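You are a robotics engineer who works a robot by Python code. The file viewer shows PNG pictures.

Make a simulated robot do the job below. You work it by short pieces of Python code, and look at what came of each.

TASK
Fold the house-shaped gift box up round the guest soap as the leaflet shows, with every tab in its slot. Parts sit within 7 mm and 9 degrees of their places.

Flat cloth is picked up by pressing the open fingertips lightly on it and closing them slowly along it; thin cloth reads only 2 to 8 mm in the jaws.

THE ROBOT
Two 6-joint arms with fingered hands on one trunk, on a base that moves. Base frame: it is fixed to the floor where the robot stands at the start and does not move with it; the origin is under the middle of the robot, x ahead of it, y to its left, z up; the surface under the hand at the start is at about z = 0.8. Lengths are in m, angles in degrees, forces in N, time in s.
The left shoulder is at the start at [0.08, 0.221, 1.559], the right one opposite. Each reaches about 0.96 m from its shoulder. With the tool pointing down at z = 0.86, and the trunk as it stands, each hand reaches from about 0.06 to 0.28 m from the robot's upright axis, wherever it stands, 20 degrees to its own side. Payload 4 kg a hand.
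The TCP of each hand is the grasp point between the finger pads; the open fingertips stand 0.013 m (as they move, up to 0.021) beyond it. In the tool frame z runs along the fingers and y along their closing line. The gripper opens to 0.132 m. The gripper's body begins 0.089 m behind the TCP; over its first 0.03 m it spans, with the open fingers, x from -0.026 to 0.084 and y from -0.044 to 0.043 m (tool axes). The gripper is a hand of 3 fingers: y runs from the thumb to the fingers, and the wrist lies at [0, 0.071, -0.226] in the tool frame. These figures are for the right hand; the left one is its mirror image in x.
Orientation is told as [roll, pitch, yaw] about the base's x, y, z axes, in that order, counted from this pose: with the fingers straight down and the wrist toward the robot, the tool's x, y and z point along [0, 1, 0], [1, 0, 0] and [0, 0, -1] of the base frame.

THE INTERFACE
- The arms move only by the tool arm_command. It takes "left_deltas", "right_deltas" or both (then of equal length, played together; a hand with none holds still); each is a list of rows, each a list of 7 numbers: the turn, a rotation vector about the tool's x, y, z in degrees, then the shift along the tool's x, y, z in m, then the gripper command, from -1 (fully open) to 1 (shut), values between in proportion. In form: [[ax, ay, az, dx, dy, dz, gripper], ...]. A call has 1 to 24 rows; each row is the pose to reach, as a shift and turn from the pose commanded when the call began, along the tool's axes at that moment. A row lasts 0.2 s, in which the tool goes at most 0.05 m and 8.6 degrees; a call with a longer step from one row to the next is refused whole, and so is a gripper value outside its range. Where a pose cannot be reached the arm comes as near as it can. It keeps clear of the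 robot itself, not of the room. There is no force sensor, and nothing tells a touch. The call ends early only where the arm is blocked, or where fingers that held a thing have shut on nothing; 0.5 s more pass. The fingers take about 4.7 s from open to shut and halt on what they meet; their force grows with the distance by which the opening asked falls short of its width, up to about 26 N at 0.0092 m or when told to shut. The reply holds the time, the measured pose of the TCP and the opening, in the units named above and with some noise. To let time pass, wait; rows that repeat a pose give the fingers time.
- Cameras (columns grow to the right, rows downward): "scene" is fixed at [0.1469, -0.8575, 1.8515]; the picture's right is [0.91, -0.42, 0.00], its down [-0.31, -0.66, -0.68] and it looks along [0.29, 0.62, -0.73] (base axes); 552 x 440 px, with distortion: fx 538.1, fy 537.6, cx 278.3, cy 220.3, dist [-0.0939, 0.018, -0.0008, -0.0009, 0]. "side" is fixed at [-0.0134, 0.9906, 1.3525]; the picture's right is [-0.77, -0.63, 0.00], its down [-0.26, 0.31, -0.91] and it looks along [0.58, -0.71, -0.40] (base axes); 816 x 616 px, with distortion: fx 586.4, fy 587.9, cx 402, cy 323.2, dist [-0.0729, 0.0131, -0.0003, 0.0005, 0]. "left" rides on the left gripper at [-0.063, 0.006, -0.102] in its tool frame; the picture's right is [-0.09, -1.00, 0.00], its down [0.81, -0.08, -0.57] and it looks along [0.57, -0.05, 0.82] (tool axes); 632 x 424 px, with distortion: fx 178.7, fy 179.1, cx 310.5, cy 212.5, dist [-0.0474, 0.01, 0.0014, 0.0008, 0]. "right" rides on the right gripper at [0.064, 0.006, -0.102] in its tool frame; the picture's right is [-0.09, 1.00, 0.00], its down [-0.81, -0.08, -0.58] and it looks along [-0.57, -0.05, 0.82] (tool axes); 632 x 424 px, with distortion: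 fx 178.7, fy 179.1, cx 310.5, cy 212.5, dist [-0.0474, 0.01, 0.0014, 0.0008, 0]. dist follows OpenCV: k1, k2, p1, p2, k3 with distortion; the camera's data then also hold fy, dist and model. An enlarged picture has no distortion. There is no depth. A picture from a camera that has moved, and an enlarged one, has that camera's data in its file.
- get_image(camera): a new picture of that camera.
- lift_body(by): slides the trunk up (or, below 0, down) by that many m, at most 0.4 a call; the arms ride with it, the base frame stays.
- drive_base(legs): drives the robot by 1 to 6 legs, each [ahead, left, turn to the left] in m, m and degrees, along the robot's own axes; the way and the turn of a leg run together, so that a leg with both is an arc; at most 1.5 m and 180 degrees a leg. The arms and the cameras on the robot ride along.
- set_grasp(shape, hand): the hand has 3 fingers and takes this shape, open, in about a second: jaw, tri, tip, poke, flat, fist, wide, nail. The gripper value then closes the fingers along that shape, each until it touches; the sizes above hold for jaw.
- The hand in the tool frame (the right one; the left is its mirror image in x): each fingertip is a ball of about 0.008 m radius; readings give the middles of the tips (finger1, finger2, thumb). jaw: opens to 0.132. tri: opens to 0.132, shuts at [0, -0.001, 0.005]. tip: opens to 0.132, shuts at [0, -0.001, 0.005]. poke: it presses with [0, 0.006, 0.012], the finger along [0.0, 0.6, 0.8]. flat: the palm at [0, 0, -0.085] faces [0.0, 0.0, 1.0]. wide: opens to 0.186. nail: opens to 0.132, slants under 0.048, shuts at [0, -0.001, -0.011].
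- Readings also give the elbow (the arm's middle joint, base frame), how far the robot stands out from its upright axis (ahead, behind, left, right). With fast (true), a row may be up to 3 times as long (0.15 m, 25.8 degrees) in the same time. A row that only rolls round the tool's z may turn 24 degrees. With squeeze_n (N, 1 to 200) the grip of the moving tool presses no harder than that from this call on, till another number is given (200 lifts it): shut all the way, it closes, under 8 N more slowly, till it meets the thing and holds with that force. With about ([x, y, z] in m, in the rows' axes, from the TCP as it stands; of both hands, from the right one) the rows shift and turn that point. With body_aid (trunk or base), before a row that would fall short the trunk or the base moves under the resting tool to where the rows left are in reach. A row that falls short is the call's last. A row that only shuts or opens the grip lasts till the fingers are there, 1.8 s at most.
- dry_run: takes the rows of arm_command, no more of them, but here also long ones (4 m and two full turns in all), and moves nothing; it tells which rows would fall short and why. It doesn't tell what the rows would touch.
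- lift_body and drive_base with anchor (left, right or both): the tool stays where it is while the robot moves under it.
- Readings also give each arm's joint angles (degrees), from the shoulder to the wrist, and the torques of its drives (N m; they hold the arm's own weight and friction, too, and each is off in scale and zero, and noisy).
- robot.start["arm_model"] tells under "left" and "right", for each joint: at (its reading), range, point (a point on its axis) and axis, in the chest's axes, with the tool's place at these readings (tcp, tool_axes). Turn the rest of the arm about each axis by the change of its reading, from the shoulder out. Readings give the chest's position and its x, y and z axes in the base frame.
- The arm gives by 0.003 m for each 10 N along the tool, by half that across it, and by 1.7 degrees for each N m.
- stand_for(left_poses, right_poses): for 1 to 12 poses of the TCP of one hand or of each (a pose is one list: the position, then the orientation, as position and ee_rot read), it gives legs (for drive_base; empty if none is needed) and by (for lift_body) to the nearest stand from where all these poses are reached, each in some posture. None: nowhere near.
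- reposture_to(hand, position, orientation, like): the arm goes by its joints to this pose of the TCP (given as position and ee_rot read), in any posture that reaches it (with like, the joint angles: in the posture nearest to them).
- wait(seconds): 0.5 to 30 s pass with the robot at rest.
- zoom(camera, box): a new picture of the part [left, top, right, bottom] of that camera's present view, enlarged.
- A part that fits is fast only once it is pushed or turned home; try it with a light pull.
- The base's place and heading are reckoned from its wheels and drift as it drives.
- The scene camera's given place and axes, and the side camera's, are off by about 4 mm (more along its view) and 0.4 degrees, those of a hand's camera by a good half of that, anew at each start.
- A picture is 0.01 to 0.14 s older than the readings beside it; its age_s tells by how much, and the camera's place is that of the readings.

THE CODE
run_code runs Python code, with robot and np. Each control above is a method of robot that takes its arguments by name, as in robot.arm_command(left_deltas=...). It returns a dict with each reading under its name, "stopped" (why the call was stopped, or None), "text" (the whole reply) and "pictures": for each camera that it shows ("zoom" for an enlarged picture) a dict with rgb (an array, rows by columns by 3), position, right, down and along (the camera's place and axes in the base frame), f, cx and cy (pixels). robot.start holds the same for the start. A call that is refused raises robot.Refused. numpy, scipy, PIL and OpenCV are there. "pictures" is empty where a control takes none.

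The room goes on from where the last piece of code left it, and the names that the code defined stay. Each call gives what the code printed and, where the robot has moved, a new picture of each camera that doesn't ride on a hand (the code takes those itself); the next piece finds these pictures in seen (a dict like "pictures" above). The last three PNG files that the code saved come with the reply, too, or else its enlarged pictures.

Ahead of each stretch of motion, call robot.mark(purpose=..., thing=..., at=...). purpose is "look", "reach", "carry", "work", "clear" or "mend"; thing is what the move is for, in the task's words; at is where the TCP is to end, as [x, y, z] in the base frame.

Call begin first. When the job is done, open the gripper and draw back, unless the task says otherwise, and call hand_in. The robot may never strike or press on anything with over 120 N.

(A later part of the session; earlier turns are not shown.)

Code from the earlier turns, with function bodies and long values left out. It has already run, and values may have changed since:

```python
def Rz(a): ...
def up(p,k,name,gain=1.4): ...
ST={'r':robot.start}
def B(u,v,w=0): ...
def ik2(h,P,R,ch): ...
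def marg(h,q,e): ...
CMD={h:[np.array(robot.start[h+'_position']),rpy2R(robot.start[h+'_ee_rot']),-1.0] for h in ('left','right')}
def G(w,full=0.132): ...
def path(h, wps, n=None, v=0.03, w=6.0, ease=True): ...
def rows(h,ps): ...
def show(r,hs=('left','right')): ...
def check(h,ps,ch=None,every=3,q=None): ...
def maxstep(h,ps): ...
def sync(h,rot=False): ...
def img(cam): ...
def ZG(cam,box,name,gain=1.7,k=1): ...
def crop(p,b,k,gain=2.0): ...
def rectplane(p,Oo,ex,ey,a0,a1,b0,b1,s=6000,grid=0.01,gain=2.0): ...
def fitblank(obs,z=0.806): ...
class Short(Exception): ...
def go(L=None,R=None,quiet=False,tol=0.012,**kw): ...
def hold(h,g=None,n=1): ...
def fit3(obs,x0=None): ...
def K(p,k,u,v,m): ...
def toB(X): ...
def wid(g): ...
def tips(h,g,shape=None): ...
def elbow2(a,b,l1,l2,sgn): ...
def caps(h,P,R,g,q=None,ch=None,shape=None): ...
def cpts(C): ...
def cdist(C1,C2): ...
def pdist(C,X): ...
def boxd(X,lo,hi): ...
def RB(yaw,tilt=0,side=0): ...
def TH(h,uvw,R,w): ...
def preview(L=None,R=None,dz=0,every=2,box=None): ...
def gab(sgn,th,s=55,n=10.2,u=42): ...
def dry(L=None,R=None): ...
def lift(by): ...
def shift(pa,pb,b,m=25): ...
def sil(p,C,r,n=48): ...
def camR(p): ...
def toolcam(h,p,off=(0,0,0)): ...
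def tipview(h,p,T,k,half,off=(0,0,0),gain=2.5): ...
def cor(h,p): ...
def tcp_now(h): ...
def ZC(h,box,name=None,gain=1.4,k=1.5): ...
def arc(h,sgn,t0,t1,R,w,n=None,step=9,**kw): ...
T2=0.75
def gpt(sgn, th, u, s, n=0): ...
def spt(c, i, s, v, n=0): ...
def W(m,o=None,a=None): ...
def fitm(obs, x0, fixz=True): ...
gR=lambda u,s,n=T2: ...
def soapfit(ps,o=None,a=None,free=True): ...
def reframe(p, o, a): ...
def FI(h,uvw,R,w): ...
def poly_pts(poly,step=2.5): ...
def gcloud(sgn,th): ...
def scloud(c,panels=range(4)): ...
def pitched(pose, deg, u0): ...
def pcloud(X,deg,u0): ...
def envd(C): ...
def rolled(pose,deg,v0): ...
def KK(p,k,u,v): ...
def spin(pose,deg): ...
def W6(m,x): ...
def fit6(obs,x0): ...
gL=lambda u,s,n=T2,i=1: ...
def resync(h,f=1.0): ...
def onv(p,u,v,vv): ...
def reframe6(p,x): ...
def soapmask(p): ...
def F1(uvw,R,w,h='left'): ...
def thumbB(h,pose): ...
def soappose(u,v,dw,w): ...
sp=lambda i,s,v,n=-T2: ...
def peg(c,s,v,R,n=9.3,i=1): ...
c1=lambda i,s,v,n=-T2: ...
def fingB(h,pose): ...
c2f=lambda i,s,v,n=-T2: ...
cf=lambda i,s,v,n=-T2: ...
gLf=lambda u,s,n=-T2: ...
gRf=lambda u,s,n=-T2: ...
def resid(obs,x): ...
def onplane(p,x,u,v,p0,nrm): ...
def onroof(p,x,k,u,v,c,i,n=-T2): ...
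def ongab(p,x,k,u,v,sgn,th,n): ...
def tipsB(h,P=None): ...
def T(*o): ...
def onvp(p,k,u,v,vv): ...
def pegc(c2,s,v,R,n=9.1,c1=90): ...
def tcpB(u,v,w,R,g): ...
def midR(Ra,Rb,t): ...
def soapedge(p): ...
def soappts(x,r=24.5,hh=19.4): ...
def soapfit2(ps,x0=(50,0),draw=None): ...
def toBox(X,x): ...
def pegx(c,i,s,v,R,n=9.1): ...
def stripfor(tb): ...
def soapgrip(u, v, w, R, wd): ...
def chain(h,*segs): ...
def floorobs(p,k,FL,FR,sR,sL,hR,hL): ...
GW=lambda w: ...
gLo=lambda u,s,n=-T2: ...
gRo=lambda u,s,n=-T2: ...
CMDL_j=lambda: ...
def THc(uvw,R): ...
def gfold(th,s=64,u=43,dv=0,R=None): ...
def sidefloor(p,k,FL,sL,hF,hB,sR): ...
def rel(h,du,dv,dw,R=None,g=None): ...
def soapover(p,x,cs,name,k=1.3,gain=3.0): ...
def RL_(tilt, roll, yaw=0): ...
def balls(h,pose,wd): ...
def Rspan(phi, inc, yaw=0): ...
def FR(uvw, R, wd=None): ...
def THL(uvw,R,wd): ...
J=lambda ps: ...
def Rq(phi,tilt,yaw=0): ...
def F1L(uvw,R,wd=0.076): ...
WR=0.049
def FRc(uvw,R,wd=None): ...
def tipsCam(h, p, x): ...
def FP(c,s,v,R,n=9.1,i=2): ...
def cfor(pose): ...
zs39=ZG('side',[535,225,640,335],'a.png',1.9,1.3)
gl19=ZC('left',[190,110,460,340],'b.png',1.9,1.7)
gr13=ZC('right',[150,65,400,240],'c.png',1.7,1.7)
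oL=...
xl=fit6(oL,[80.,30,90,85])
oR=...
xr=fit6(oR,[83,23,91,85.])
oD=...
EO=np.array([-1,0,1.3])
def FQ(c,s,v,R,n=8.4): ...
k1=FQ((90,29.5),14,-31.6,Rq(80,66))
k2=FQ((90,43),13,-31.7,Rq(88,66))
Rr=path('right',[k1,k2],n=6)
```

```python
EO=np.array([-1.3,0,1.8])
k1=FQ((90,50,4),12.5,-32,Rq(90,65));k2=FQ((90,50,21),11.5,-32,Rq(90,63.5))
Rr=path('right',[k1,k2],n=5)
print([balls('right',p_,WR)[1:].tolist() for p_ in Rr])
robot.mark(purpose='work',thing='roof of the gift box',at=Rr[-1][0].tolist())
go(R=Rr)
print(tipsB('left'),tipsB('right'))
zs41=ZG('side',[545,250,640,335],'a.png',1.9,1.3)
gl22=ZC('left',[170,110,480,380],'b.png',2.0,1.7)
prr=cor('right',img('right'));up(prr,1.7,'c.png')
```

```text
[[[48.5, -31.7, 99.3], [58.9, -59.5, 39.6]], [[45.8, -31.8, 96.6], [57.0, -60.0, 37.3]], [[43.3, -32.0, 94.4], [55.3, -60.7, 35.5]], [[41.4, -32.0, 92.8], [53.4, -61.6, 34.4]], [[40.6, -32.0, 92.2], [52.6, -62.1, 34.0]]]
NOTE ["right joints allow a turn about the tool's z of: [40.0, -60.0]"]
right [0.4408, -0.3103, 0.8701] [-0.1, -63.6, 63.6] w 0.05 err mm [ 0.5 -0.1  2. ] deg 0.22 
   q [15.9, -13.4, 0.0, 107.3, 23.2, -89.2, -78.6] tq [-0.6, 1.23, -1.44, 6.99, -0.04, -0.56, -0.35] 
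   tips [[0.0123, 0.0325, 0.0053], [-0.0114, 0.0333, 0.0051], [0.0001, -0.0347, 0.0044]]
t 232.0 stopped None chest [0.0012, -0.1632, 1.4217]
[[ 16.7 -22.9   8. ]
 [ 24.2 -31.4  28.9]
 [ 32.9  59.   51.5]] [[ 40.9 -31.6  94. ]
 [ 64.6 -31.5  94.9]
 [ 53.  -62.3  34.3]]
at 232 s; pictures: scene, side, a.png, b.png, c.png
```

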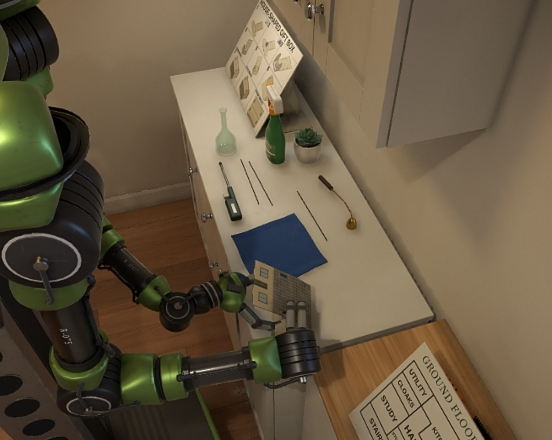

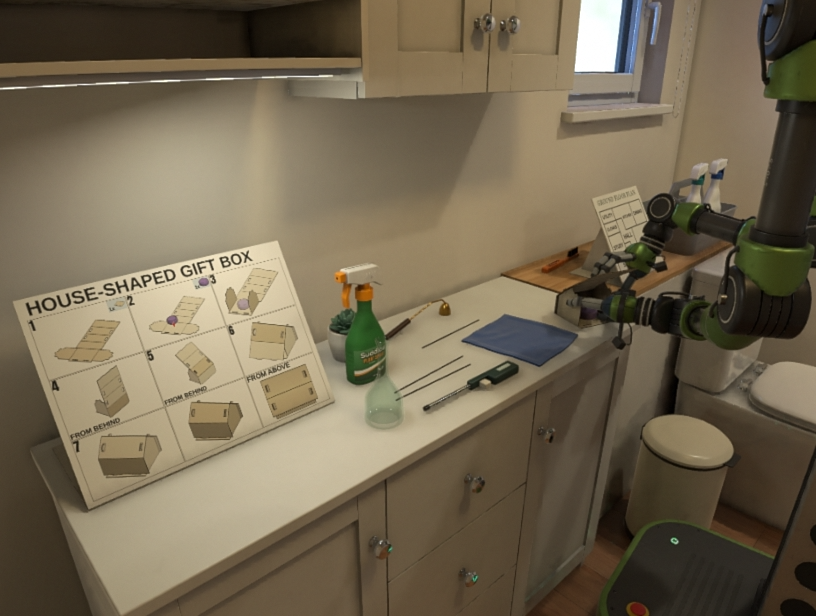

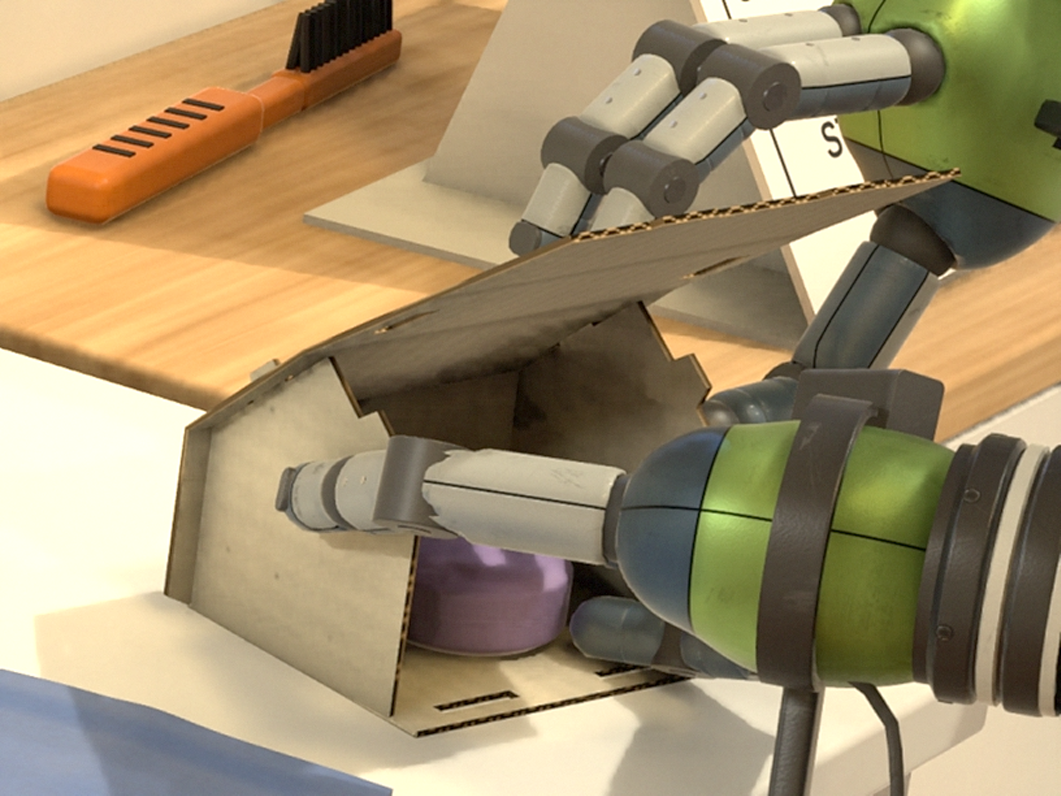

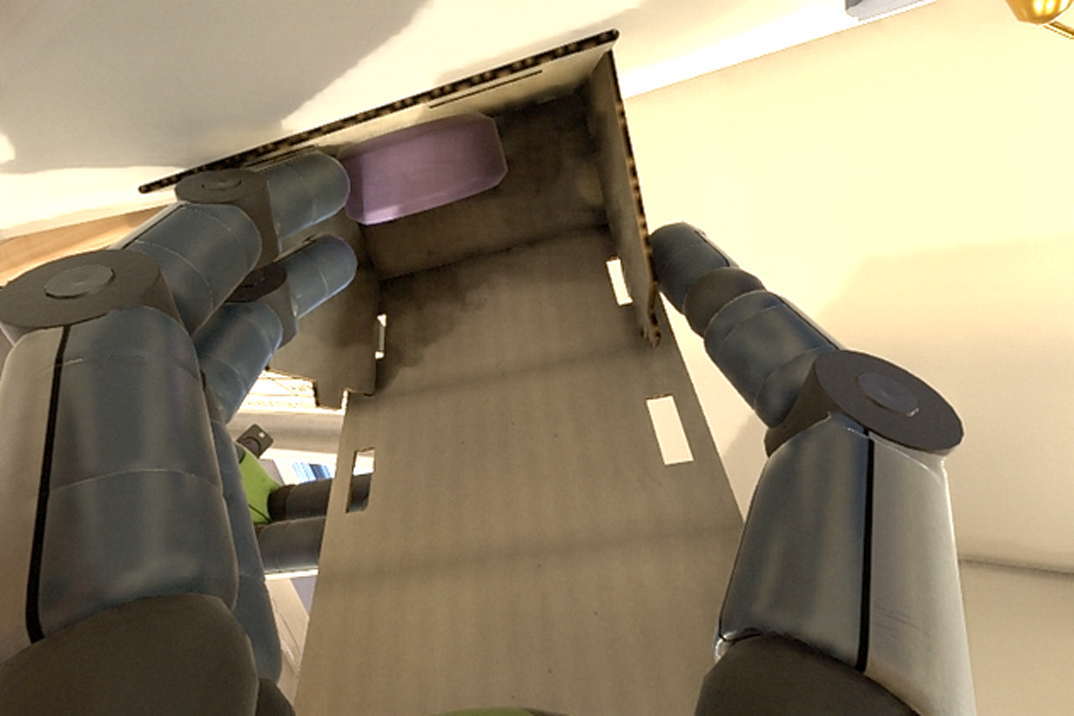

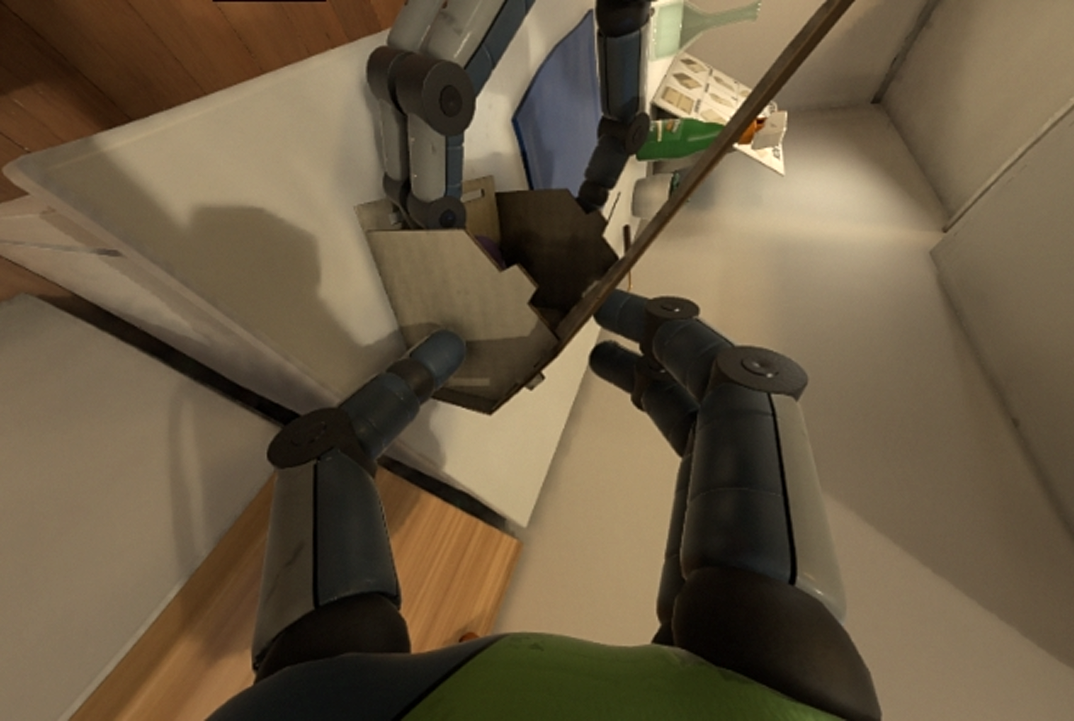

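```python
c3f=lambda i,s,v,n=-T2:(lambda x:spt([90,x[0],x[1],0],i,s,v,n))
oD=sidefloor(zs41,1.3,(417,732),(476,702),(390,716),(189,606),(596,674))+[K(zs41,1.3,328,357,gLf(47.5,80.5,T2)),K(zs41,1.3,637,302,gRf(47.5,80.5)),K(zs41,1.3,186,429,c3f(1,0,57.6)),K(zs41,1.3,573,238,c3f(3,48.7,57.6,0)),K(zs41,1.3,960,172,c3f(3,48.7,-57.6,0)),K(zs41,1.3,309,350,c3f(2,0,57.6,0))]
xd=fit6(oD,[50.,15,90,90]);resid(oD,xd)
def RP(elev,yaw=0): return Rz(yaw)@RL_(90-elev,-90)
def FM(uvw,R,wd): return (B(*uvw)-R@tips('left',G(wd),'jaw')[1],R,GW(wd))
WL=0.126
n1=rel('left',0,0.5,10);n2=rel('left',-40,4,12);n3=rel('left',-95,14,16,R=RL_(70,-32),g=GW(0.085))
n4=FM((-85,8,62),RL_(55,-68),0.115)
n5=FM((-62,8,108),RP(48),WL)
Lr=chain('left',([n1],3,False),([n2,n3,n4,n5],19,False))
for c3_ in (21,48):
    BX=W(np.vstack([gcloud(-1,91),gcloud(1,91),soappts((48,-3)),scloud([90,50,c3_,0])]))
    print([float(pdist(caps('left',*p_),BX)[0]) for p_ in J(Lr)])
preview(J(Lr),None,every=2);print(maxstep('left',Lr))
kend=FM((-1,8,13),RP(48),WL);preview(J([kend]),None,box=W(scloud([90,50,80,50])));print(balls('left',kend,WL));dry(L=Lr)
```

```text
dO [-7.5  3.8  8.4] roll,pitch,yaw [ 0.1  0.1 -0.1] par [49.7  6.7 90.6 92.2] res 3.9
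[ 0.2 -1.1] [ 1.3 -0.4] [-0.2  0.6] [ 1.1 -1. ] [-2.1 -1. ] [0.1 0.6] [0.3 1.1] [1.  0.6] [ 0.6 -0.3] [ 1.6 -0.3] [-3.9  1.2] 
[-1.9, -1.7, -1.3, 1.4, 15.8, 35.9, 39.8, 34.5, 26.0, 15.9, 5.7, 0.1, 7.7, 19.8, 32.2, 43.9, 47.8, 41.7, 34.3, 26.0, 16.9, 7.7]
[-9.1, -6.2, -6.7, -1.2, -0.4, 1.2, 4.6, 5.9, 9.3, 16.5, 25.6, 30.5, 27.2, 24.5, 22.7, 22.1, 22.2, 21.9, 22.0, 23.0, 26.2, 32.5]
0 L[ 78. -96. -71.  -9.] e0 R[107.  23. -89. -78.] e0 LR(24, fing, thumb) L((-2.7), fing, counter) R((26.5), thumb, counter) sign120
2 L[ 80. -95. -71. -10.] e0 R[107.  23. -89. -78.] e0 LR(23, fing, thumb) L((3.9), fing, counter) R((26.5), thumb, counter) sign120
4 L[ 85. -94. -76. -10.] e0 R[107.  23. -89. -78.] e0 LR(62, fing, thumb) L((5.7), fing, counter) R((26.5), thumb, counter) sign120
6 L[ 88. -96. -83. -13.] e0 R[107.  23. -89. -78.] e0 LR(111, fing, fing) L((14.4), fing, counter) R((26.5), thumb, counter) sign120
8 L[ 92. -99. -78. -21.] e0 R[107.  23. -89. -78.] e0 LR(116, fing, fing) L((19.2), fing, counter) R((26.5), thumb, counter) sign120
10 L[  97. -101.  -72.  -31.] e0 R[107.  23. -89. -78.] e0 LR(115, thumb, fing) L((25.3), fing, counter) R((26.5), thumb, counter) sign120
12 L[ 103. -102.  -64.  -42.] e0 R[107.  23. -89. -78.] e0 LR(110, thumb, fing) L((35.1), fing, counter) R((26.5), thumb, counter) sign120
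14 L[ 108. -101.  -55.  -53.] e0 R[107.  23. -89. -78.] e0 LR(109, thumb, fing) L((47.4), fing, counter) R((26.5), thumb, counter) sign120
16 L[113. -97. -46. -66.] e0 R[107.  23. -89. -78.] e0 LR(108, thumb, fing) L((60.2), fing, counter) R((26.5), thumb, counter) sign120
18 L[118. -86. -37. -85.] e0 R[107.  23. -89. -78.] e0 LR(101, thumb, fingm) L((74.8), fing, counter) R((26.5), thumb, counter) sign120
20 L[ 121.  -67.  -33. -110.] e0 R[107.  23. -89. -78.] e0 LR(90, thumb, fingp) L((91.6), fing, counter) R((26.5), thumb, counter) sign120
21 L[ 122.  -56.  -33. -124.] e0 R[107.  23. -89. -78.] e0 LR(85, thumb, fingp) L((101.0), fing, counter) R((26.5), thumb, counter) sign120
(np.float64(0.02814042400973515), np.float64(4.403513834343364))
0 L[  98.  -77.  -22. -101.] e0 R[107.  23. -89. -78.] e0 LR(36, thumb, fing) L((6.0), fing, counter) R((26.5), thumb, counter) sign120 boxL((0.6), fing) boxR((3.7), fing)
[[ -1.   20.   13. ]
 [ -1.   -4.   13. ]
 [104.2   8.  109.1]]
at 232 s; pictures: scene, side
```

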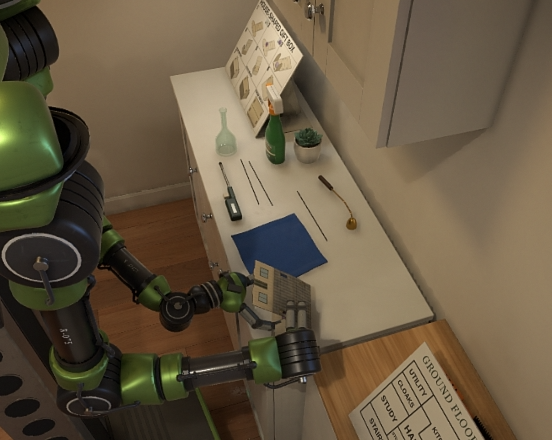

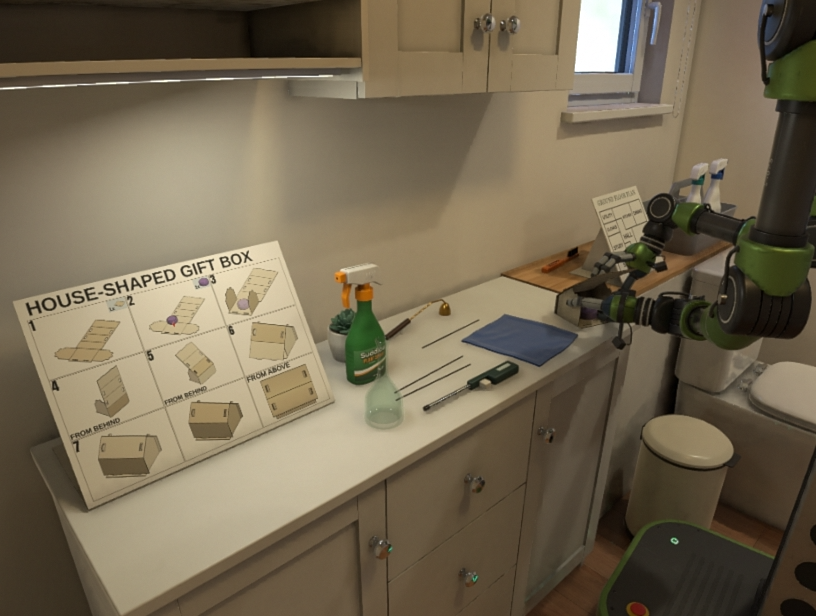

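```python
go(R=path('right',[rel('right',-0.8,0,-4.2)],n=2))
print(tipsB('right'))
zs42=ZG('side',[545,250,640,335],'a.png',1.9,1.3)
prr=cor('right',img('right'));up(prr,1.7,'c.png')
```

```text
NOTE ["right joints allow a turn about the tool's z of: [50.0, -60.0]"]
right [0.4409, -0.312, 0.8671] [0.1, -63.8, 63.5] w 0.0507 err mm [ 1.4 -2.2  3.2] deg 0.32 
   q [15.9, -13.4, 0.0, 106.8, 23.4, -88.8, -78.9] tq [-0.29, 0.79, -1.22, 5.41, -0.31, -0.61, -0.29] 
   tips [[0.0123, 0.0354, 0.005], [-0.0114, 0.0333, 0.0051], [0.0001, -0.0347, 0.0044]]
t 233.1 stopped None chest [0.0009, -0.1632, 1.4218]
[[ 41.7 -32.2  93.9]
 [ 65.4 -33.1  91.9]
 [ 53.8 -63.7  31.2]]
at 233 s; pictures: scene, side, a.png, c.png
```

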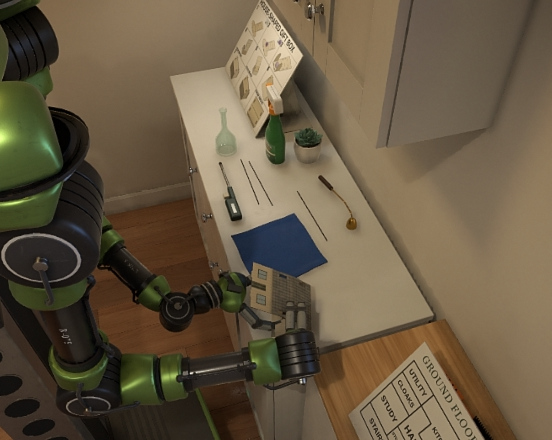

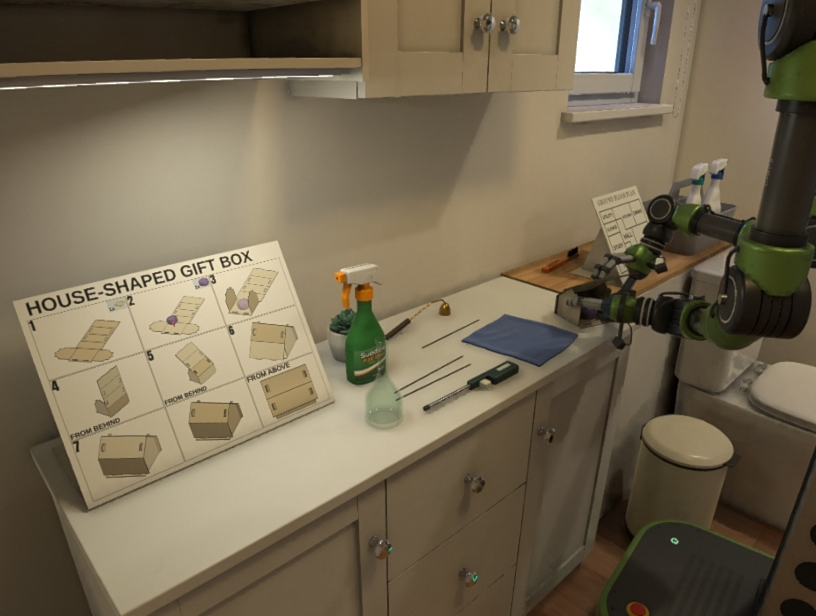

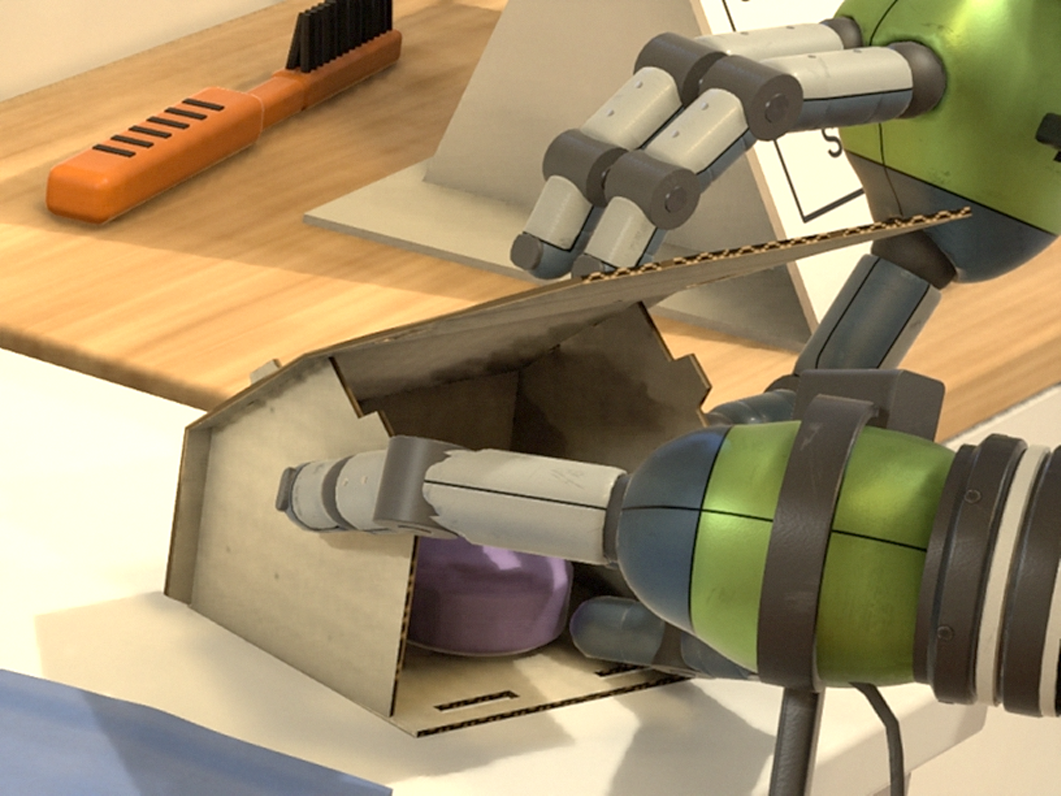

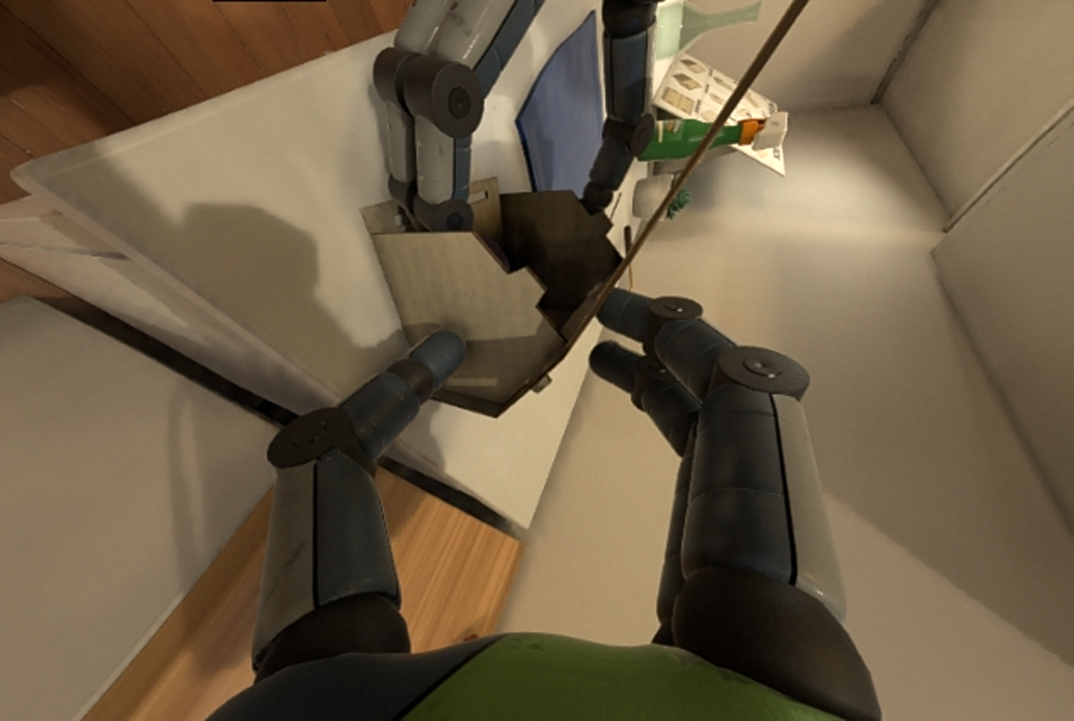

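```python
oD=sidefloor(zs42,1.3,(417,732),(476,702),(390,716),(189,606),(596,674))+[K(zs42,1.3,328,357,gLf(47.5,80.5,T2)),K(zs42,1.3,637,302,gRf(47.5,80.5)),K(zs42,1.3,186,429,c3f(1,0,57.6)),K(zs42,1.3,583,277,c3f(3,48.7,57.6,0)),K(zs42,1.3,971,211,c3f(3,48.7,-57.6,0)),K(zs42,1.3,303,355,c3f(2,0,57.6,0))]
xd=fit6(oD,[50.,15,90,90])
n1=rel('left',0,0.5,10);n2=rel('left',-40,5,13);n3=rel('left',-100,14,26,R=RL_(68,-28),g=GW(0.088))
n4=FM((-98,2,95),RL_(58,-50),0.112)
n5=FM((-72,8,143),RL_(46,-78),WL)
n6=FM(spt([90,50,13.5,0],3,45,8,18),RP(48),WL)
Lr=chain('left',([n1],3,False),([n2,n3,n4,n5,n6],19,False))
BX=W(np.vstack([gcloud(-1,91),gcloud(1,91),soappts((48,-3)),scloud([90,50,13.5,0])]))
print([float(pdist(caps('left',*p_),BX)[0]) for p_ in J(Lr)])
preview(J(Lr),None,every=2);print(maxstep('left',Lr));dry(L=Lr)
```

```text
dO [-10.2   6.3   9.9] roll,pitch,yaw [ 0.1  0.4 -0.2] par [50.8 10.8 90.9 92.1] res 1.9
[-1.9, -1.7, -1.3, 2.6, 18.6, 45.4, 48.9, 42.0, 29.4, 21.1, 26.8, 40.7, 48.2, 45.5, 42.2, 38.8, 35.3, 31.3, 26.2, 18.2, 8.5, 9.6]
0 L[ 78. -96. -71.  -9.] e0 R[106.  23. -89. -79.] e0 LR(22, fing, thumb) L((-2.7), fing, counter) R((22.3), thumb, counter) sign119
2 L[ 80. -95. -71. -10.] e0 R[106.  23. -89. -79.] e0 LR(22, fing, thumb) L((3.9), fing, counter) R((22.3), thumb, counter) sign119
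4 L[ 86. -93. -76. -11.] e0 R[106.  23. -89. -79.] e0 LR(64, fing, thumb) L((7.1), fing, counter) R((22.3), thumb, counter) sign119
6 L[ 92. -92. -83. -15.] e0 R[106.  23. -89. -79.] e0 LR(106, fing, fing) L((24.3), fing, counter) R((22.3), thumb, counter) sign119
8 L[100. -93. -79. -26.] e0 R[106.  23. -89. -79.] e0 LR(112, fing, fing) L((41.1), fing, counter) R((22.3), thumb, counter) sign119
10 L[110. -94. -72. -40.] e0 R[106.  23. -89. -79.] e0 LR(115, fing, fing) L((68.7), fing, counter) R((22.3), thumb, counter) sign119
12 L[117. -92. -64. -54.] e0 R[106.  23. -89. -79.] e0 LR(121, fing, fing) L((91.6), fing, counter) R((22.3), thumb, counter) sign119
14 L[123. -88. -55. -69.] e0 R[106.  23. -89. -79.] e0 LR(123, fing, fingm) L((110.2), fing, counter) R((22.3), thumb, counter) sign119
16 L[126. -79. -47. -87.] e0 R[106.  23. -89. -79.] e0 LR(118, fing, fingm) L((126.2), fing, counter) R((22.3), thumb, counter) sign119
18 L[ 127.  -68.  -42. -106.] e0 R[106.  23. -89. -79.] e0 LR(109, fing, fingm) L((134.2), fing, counter) R((22.3), thumb, counter) sign119
20 L[ 125.  -53.  -36. -126.] e0 R[106.  23. -89. -79.] e0 LR(88, fing, fingm) L((135.5), fing, counter) R((22.3), thumb, counter) sign119
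21 L[ 123.  -45.  -35. -137.] e0 R[106.  23. -89. -79.] e0 LR(73, fing, fingm) L((134.5), fing, counter) R((22.3), thumb, counter) sign119
(np.float64(0.028643060540032853), np.float64(4.615033798394954))
at 233 s; pictures: scene, side
```

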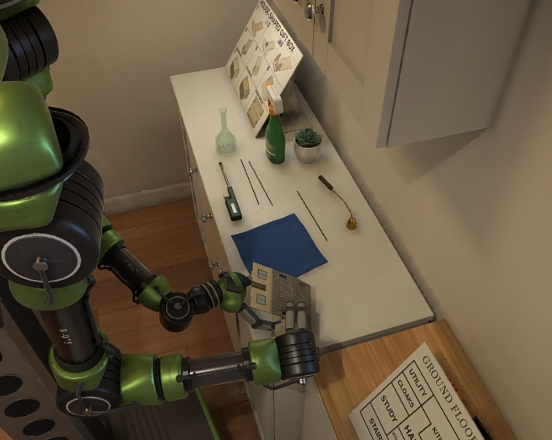

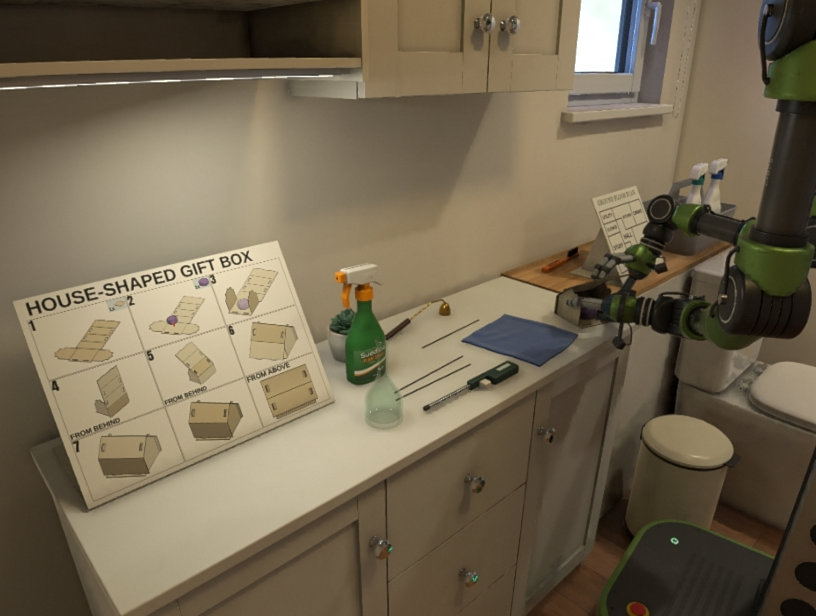

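```python
n5=FM((-72,8,146),RL_(46,-78),WL);n6=FM(spt([90,50,11.5,0],3,45,8,18),RP(48),WL)
robot.mark(purpose='reach',thing='front wall of the gift box',at=n6[0].tolist())
go(L=path('left',[n1],n=3,ease=False),quiet=True)
zs43=ZG('side',[545,250,640,335],'a.png',1.9,1.3)
sh_=shift(zs42,zs43,[110,420,190,490]);print(sh_,tipsB('left')[0])
if abs(sh_[0])<7 and sh_[2]>0.9:
    go(L=path('left',[n2,n3,n4,n5,n6],n=21))
    zs44=ZG('side',[535,230,640,335],'a.png',1.9,1.3)
    prr=cor('right',img('right'));up(prr,1.7,'b.png')
    pll=cor('left',img('left'));up(pll,1.7,'c.png')
    print(tipsB('left'),tipsB('right'),ST['r']['right_joint torques'])
```

```text
NOTE ["left joints allow a turn about the tool's z of: [70.0, -250.0]"]
[2.94 1.06 0.99] [ 17.4 -21.3  12.5]
NOTE ["left joints allow a turn about the tool's z of: [10.0, -120.0]"]
left [0.4346, -0.2436, 0.9999] [0.5, 42.2, 154.1] w 0.1254 err mm [-3.  -0.6  1.6] deg 0.43 
   q [-50.7, -15.7, 0.0, 123.6, -45.1, -35.1, -136.8] tq [0.38, 2.04, -0.65, 6.49, -0.45, 0.84, 0.19] 
   tips [[-0.0121, 0.0715, 0.0046], [0.012, 0.0708, 0.0047], [0.0003, -0.0722, 0.0039]]
t 240.0 stopped None chest [0.0011, -0.1634, 1.4217]
[[-31.9  17.9 145.6]
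 [-31.3  -6.2 146.1]
 [ 74.1   6.2 242.7]] [[ 40.5 -31.6  90.5]
 [ 63.9 -31.   91.9]
 [ 52.3 -61.5  31.1]] [0.18, 0.96, -1.27, 5.15, -1.15, -0.32, -0.11]
at 240 s; pictures: scene, side, a.png, b.png, c.png
```

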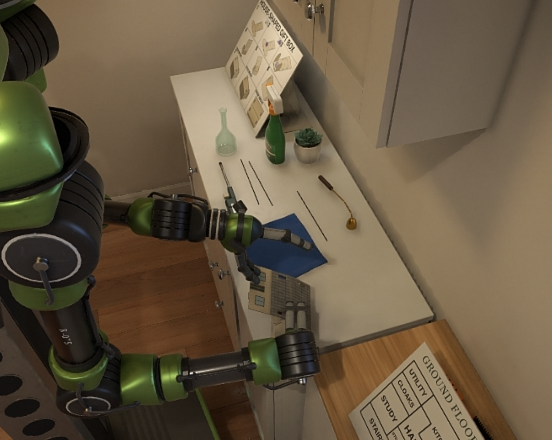

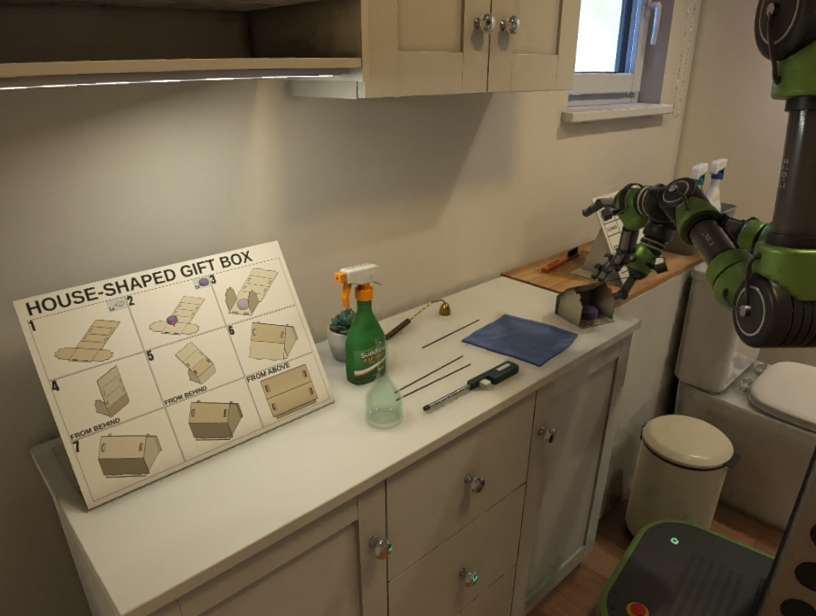

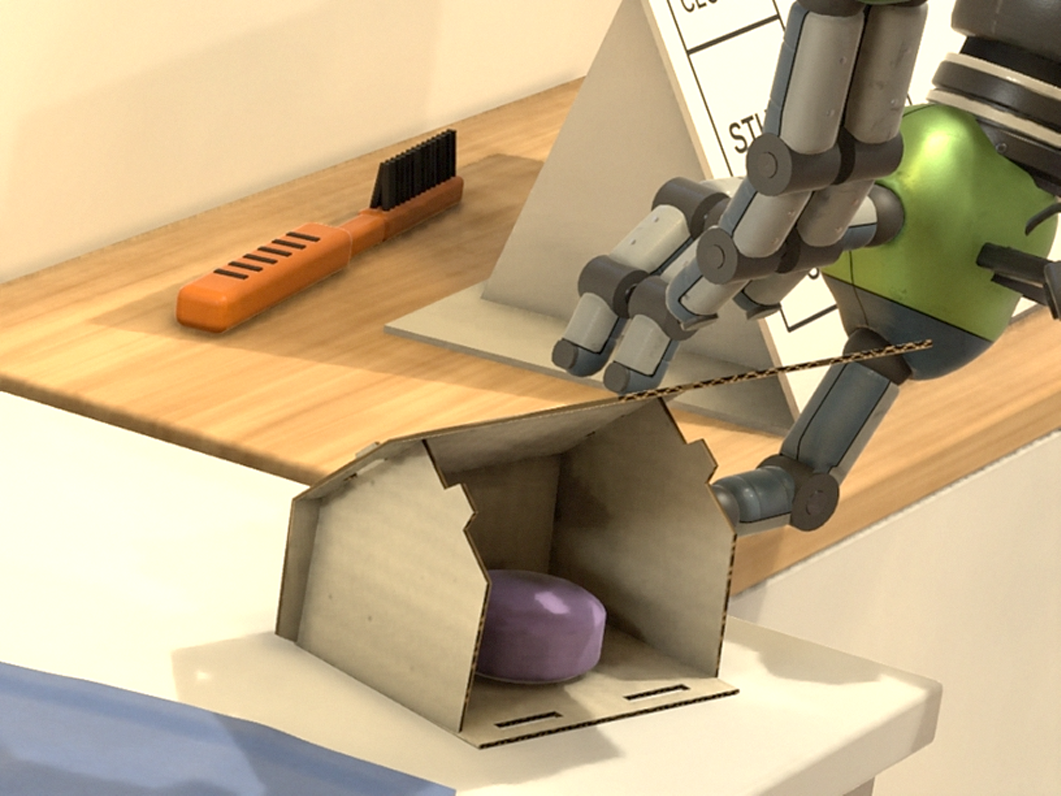

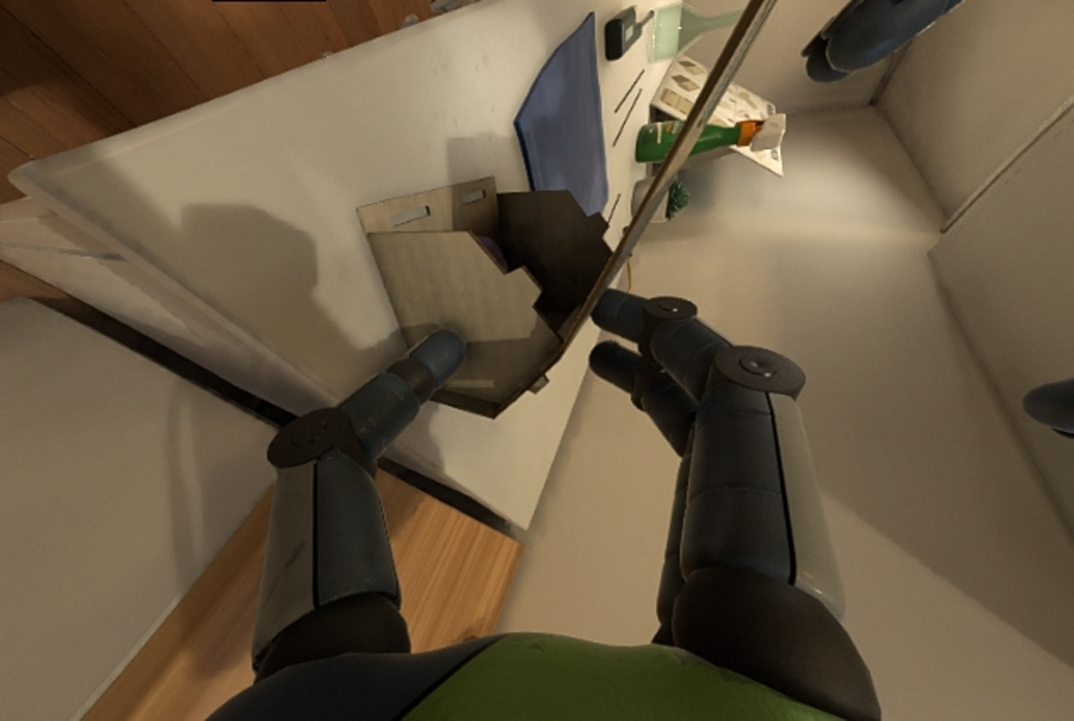

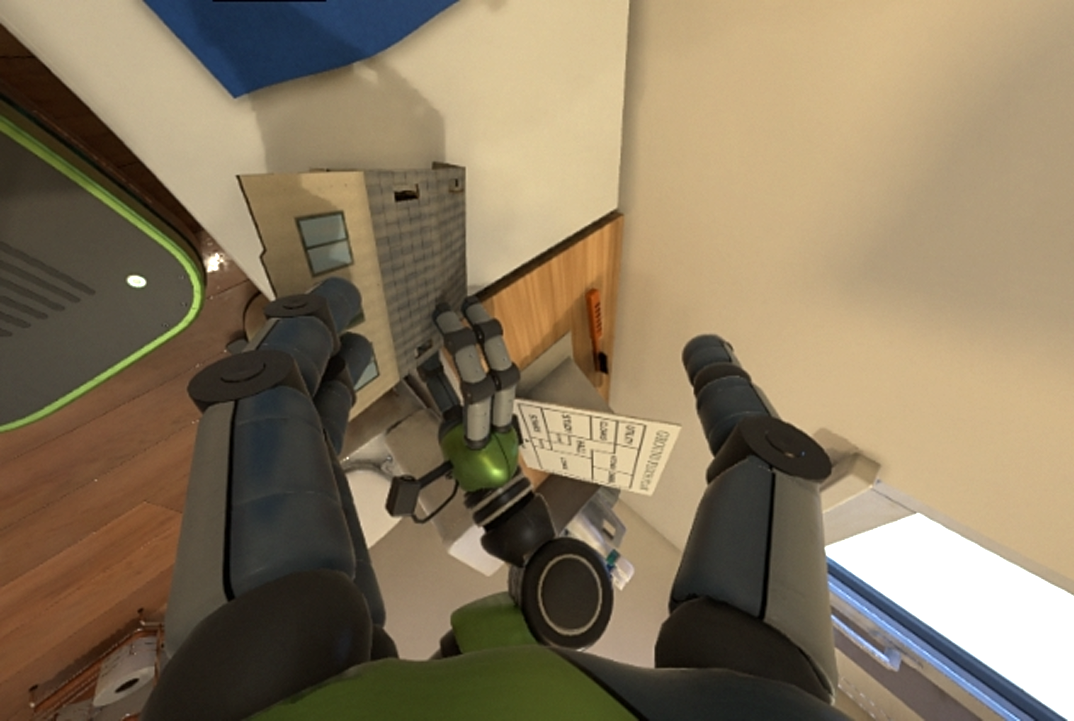

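```python
oD=sidefloor(zs44,1.3,(481,745),(528,719),(459,732),(296,641),(625,698))+[K(zs44,1.3,738,688,(0,-50,0)),K(zs44,1.3,424,442,gLf(47.5,80.5,T2)),K(zs44,1.3,487,584,gLf(9.2,48.5,T2)),K(zs44,1.3,734,537,gRf(9.2,48.5)),K(zs44,1.3,660,399,gRf(47.5,80.5)),K(zs44,1.3,294,499,c3f(1,0,57.6)),K(zs44,1.3,619,398,c3f(3,48.7,57.6,0)),K(zs44,1.3,932,344,c3f(3,48.7,-57.6,0)),K(zs44,1.3,388,441,c3f(2,0,57.6,0))]
xd=fit6(oD,[50.,15,90,90]);soapover(zs44,xd,[(47.5,-3.5)],'a.png',gain=2.2)
oL=[K(pll,1.7,238,176,c3f(3,48.7,57.6,T2)),K(pll,1.7,363,171,c3f(3,0,57.6,T2)),K(pll,1.7,406,195,c3f(2,26,47.7,T2)),K(pll,1.7,465,167,c3f(1,0,57.6,T2)),K(pll,1.7,311,169,(0,50,0)),K(pll,1.7,424,349,c3f(2,26,-47.7,T2)),K(pll,1.7,400,380,c3f(3,0,-57.6,T2)),K(pll,1.7,433,163,(87,57.6,1.5))]
xl=fitm(oL,[50.,20]);print(toB(tcp_now('left'))-toB(CMD['left'][0]))
RPn=RP(48)
def LW(c3,c4,s,n=9.5,R=None,v=6): return FM(spt([90,50,c3,c4],3,s,v,n),RPn if R is None else R,WL)
ks=[LW(22,0,45,11),LW(40,6,44,11),LW(55,14,43,10.5),LW(61,22,42,10)]
Lr=path('left',ks,n=12);print([balls('left',k,WL)[0].tolist() for k in ks])
preview(J(Lr),None,every=3);dry(L=Lr)
```

```text
dO [-5.8  0.6  6.9] roll,pitch,yaw [ 0.  -0.1 -0.2] par [50.6 13.9 94.6 91.8] res 2.3
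dO [-0.7 -2.9  0.3] ang -26.63 par [50.3 14.9] res 1.0
[-1.1445 -0.7078  1.4821]
[[-41.2, 18.0, 122.6], [-49.2, 18.0, 88.6], [-45.2, 18.0, 57.2], [-38.4, 18.0, 42.4]]
0 L[ 123.  -44.  -35. -137.] e0 R[106.  23. -89. -79.] e0 LR(73, fing, fingm) L((135.3), fing, counter) R((22.3), thumb, counter) sign119
3 L[ 121.  -52.  -33. -129.] e0 R[106.  23. -89. -79.] e0 LR(75, fing, fing) L((109.5), fing, counter) R((22.3), thumb, counter) sign119
6 L[ 116.  -60.  -30. -119.] e0 R[106.  23. -89. -79.] e0 LR(71, thumb, fingp) L((76.4), fing, counter) R((22.3), thumb, counter) sign119
9 L[ 110.  -68.  -27. -110.] e0 R[106.  23. -89. -79.] e0 LR(51, thumb, fingm) L((43.8), fing, counter) R((22.3), thumb, counter) sign119
11 L[ 108.  -70.  -26. -108.] e0 R[106.  23. -89. -79.] e0 LR(45, thumb, fing) L((35.4), fing, counter) R((22.3), thumb, counter) sign119
at 240 s; pictures: scene, side, a.png
```

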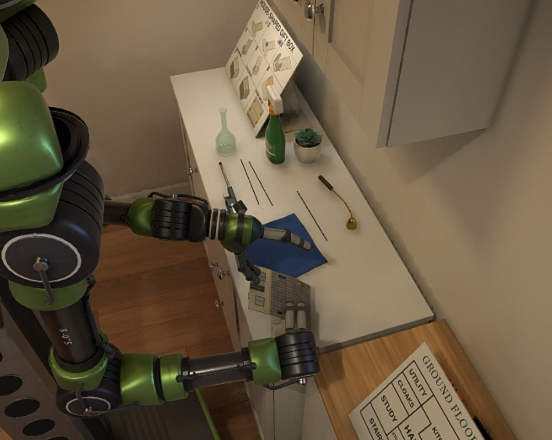

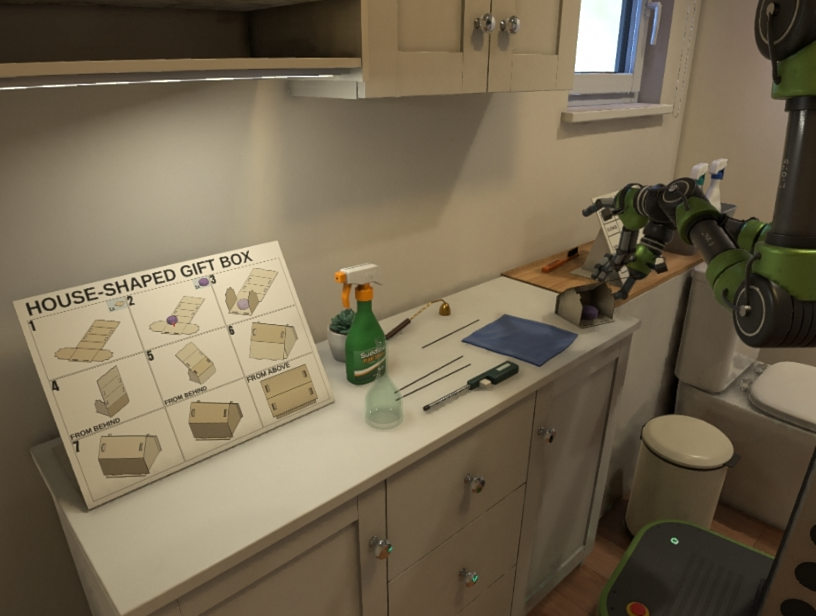

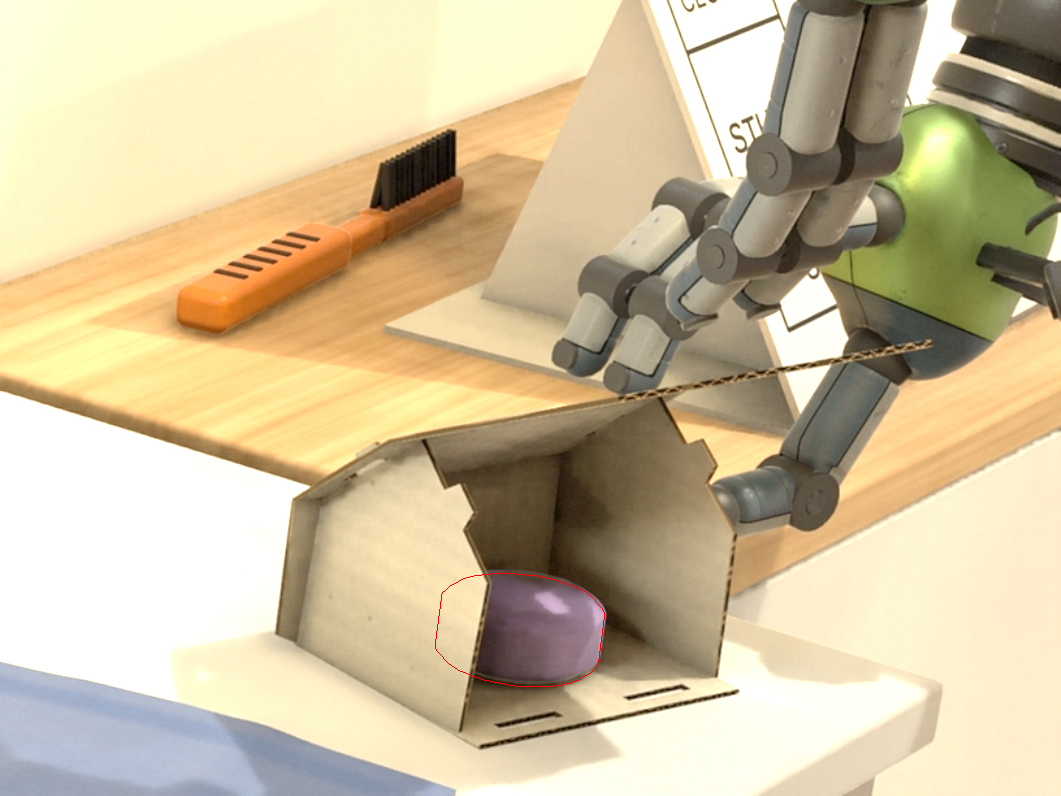

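```python
ks=[LW(16,0,45,12),LW(38,5,44,11),LW(52,12,43,10.5),LW(58,19,42,10)]
Lr=path('left',ks,n=12)
ws=np.array([balls('left',p_,WL)[0][2] for p_ in Lr]);c3s=np.interp(-ws,[-131,-92,-64,-49],[14.5,38,52,58])
def Rw(c3):
    s=11-9*np.radians(c3-14.5);return spt([90,50,c3,0],2,s,0,9)-spt([90,50,14.5,0],2,11,0,9)
Rr=[rel('right',Rw(c)[0],0,Rw(c)[2]) for c in c3s];print(Rw(58))
robot.mark(purpose='work',thing='roof of the gift box',at=Lr[-1][0].tolist())
go(Lr,Rr)
print(tipsB('left'),tipsB('right'))
zs45=ZG('side',[548,272,630,335],'a.png',1.9,1.3)
prr=cor('right',img('right'));up(prr,1.7,'b.png')
gl23=ZC('left',[130,20,400,260],'c.png',1.7,1.7)
```

```text
[-0.6904  0.     -5.5871]
NOTE ["left joints allow a turn about the tool's z of: [10.0, -320.0]", "right joints allow a turn about the tool's z of: [50.0, -70.0]"]
left [0.4249, -0.2387, 0.9029] [0.4, 42.2, 154.1] w 0.1257 err mm [-0.7  0.7 -0.1] deg 0.38 
   q [-51.9, -18.1, 0.0, 109.4, -69.9, -27.0, -108.3] tq [0.39, 2.06, -1.24, 6.37, -0.33, 0.38, 0.06] 
   tips [[-0.0121, 0.0715, 0.0046], [0.012, 0.0708, 0.0047], [0.0003, -0.0722, 0.0039]]
right [0.4377, -0.3105, 0.8618] [-0.4, -63.8, 64.2] w 0.0496 err mm [-1.2 -1.   3.5] deg 0.38 
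   q [15.9, -13.6, 0.0, 106.0, 23.4, -87.8, -79.5] tq [0.92, 1.95, -0.85, 5.8, -1.0, 0.05, 0.11] 
   tips [[0.012, 0.0318, 0.0051], [-0.0114, 0.0333, 0.0051], [0.0001, -0.0347, 0.0044]]
t 243.5 stopped None chest [0.0006, -0.1634, 1.4215]
[[-42.8  18.   48.6]
 [-42.1  -6.1  49.1]
 [ 63.2   6.3 145.7]] [[ 38.3 -33.8  85.2]
 [ 61.7 -33.1  86.7]
 [ 50.5 -63.8  25.9]]
at 244 s; pictures: scene, side, a.png, b.png, c.png
```

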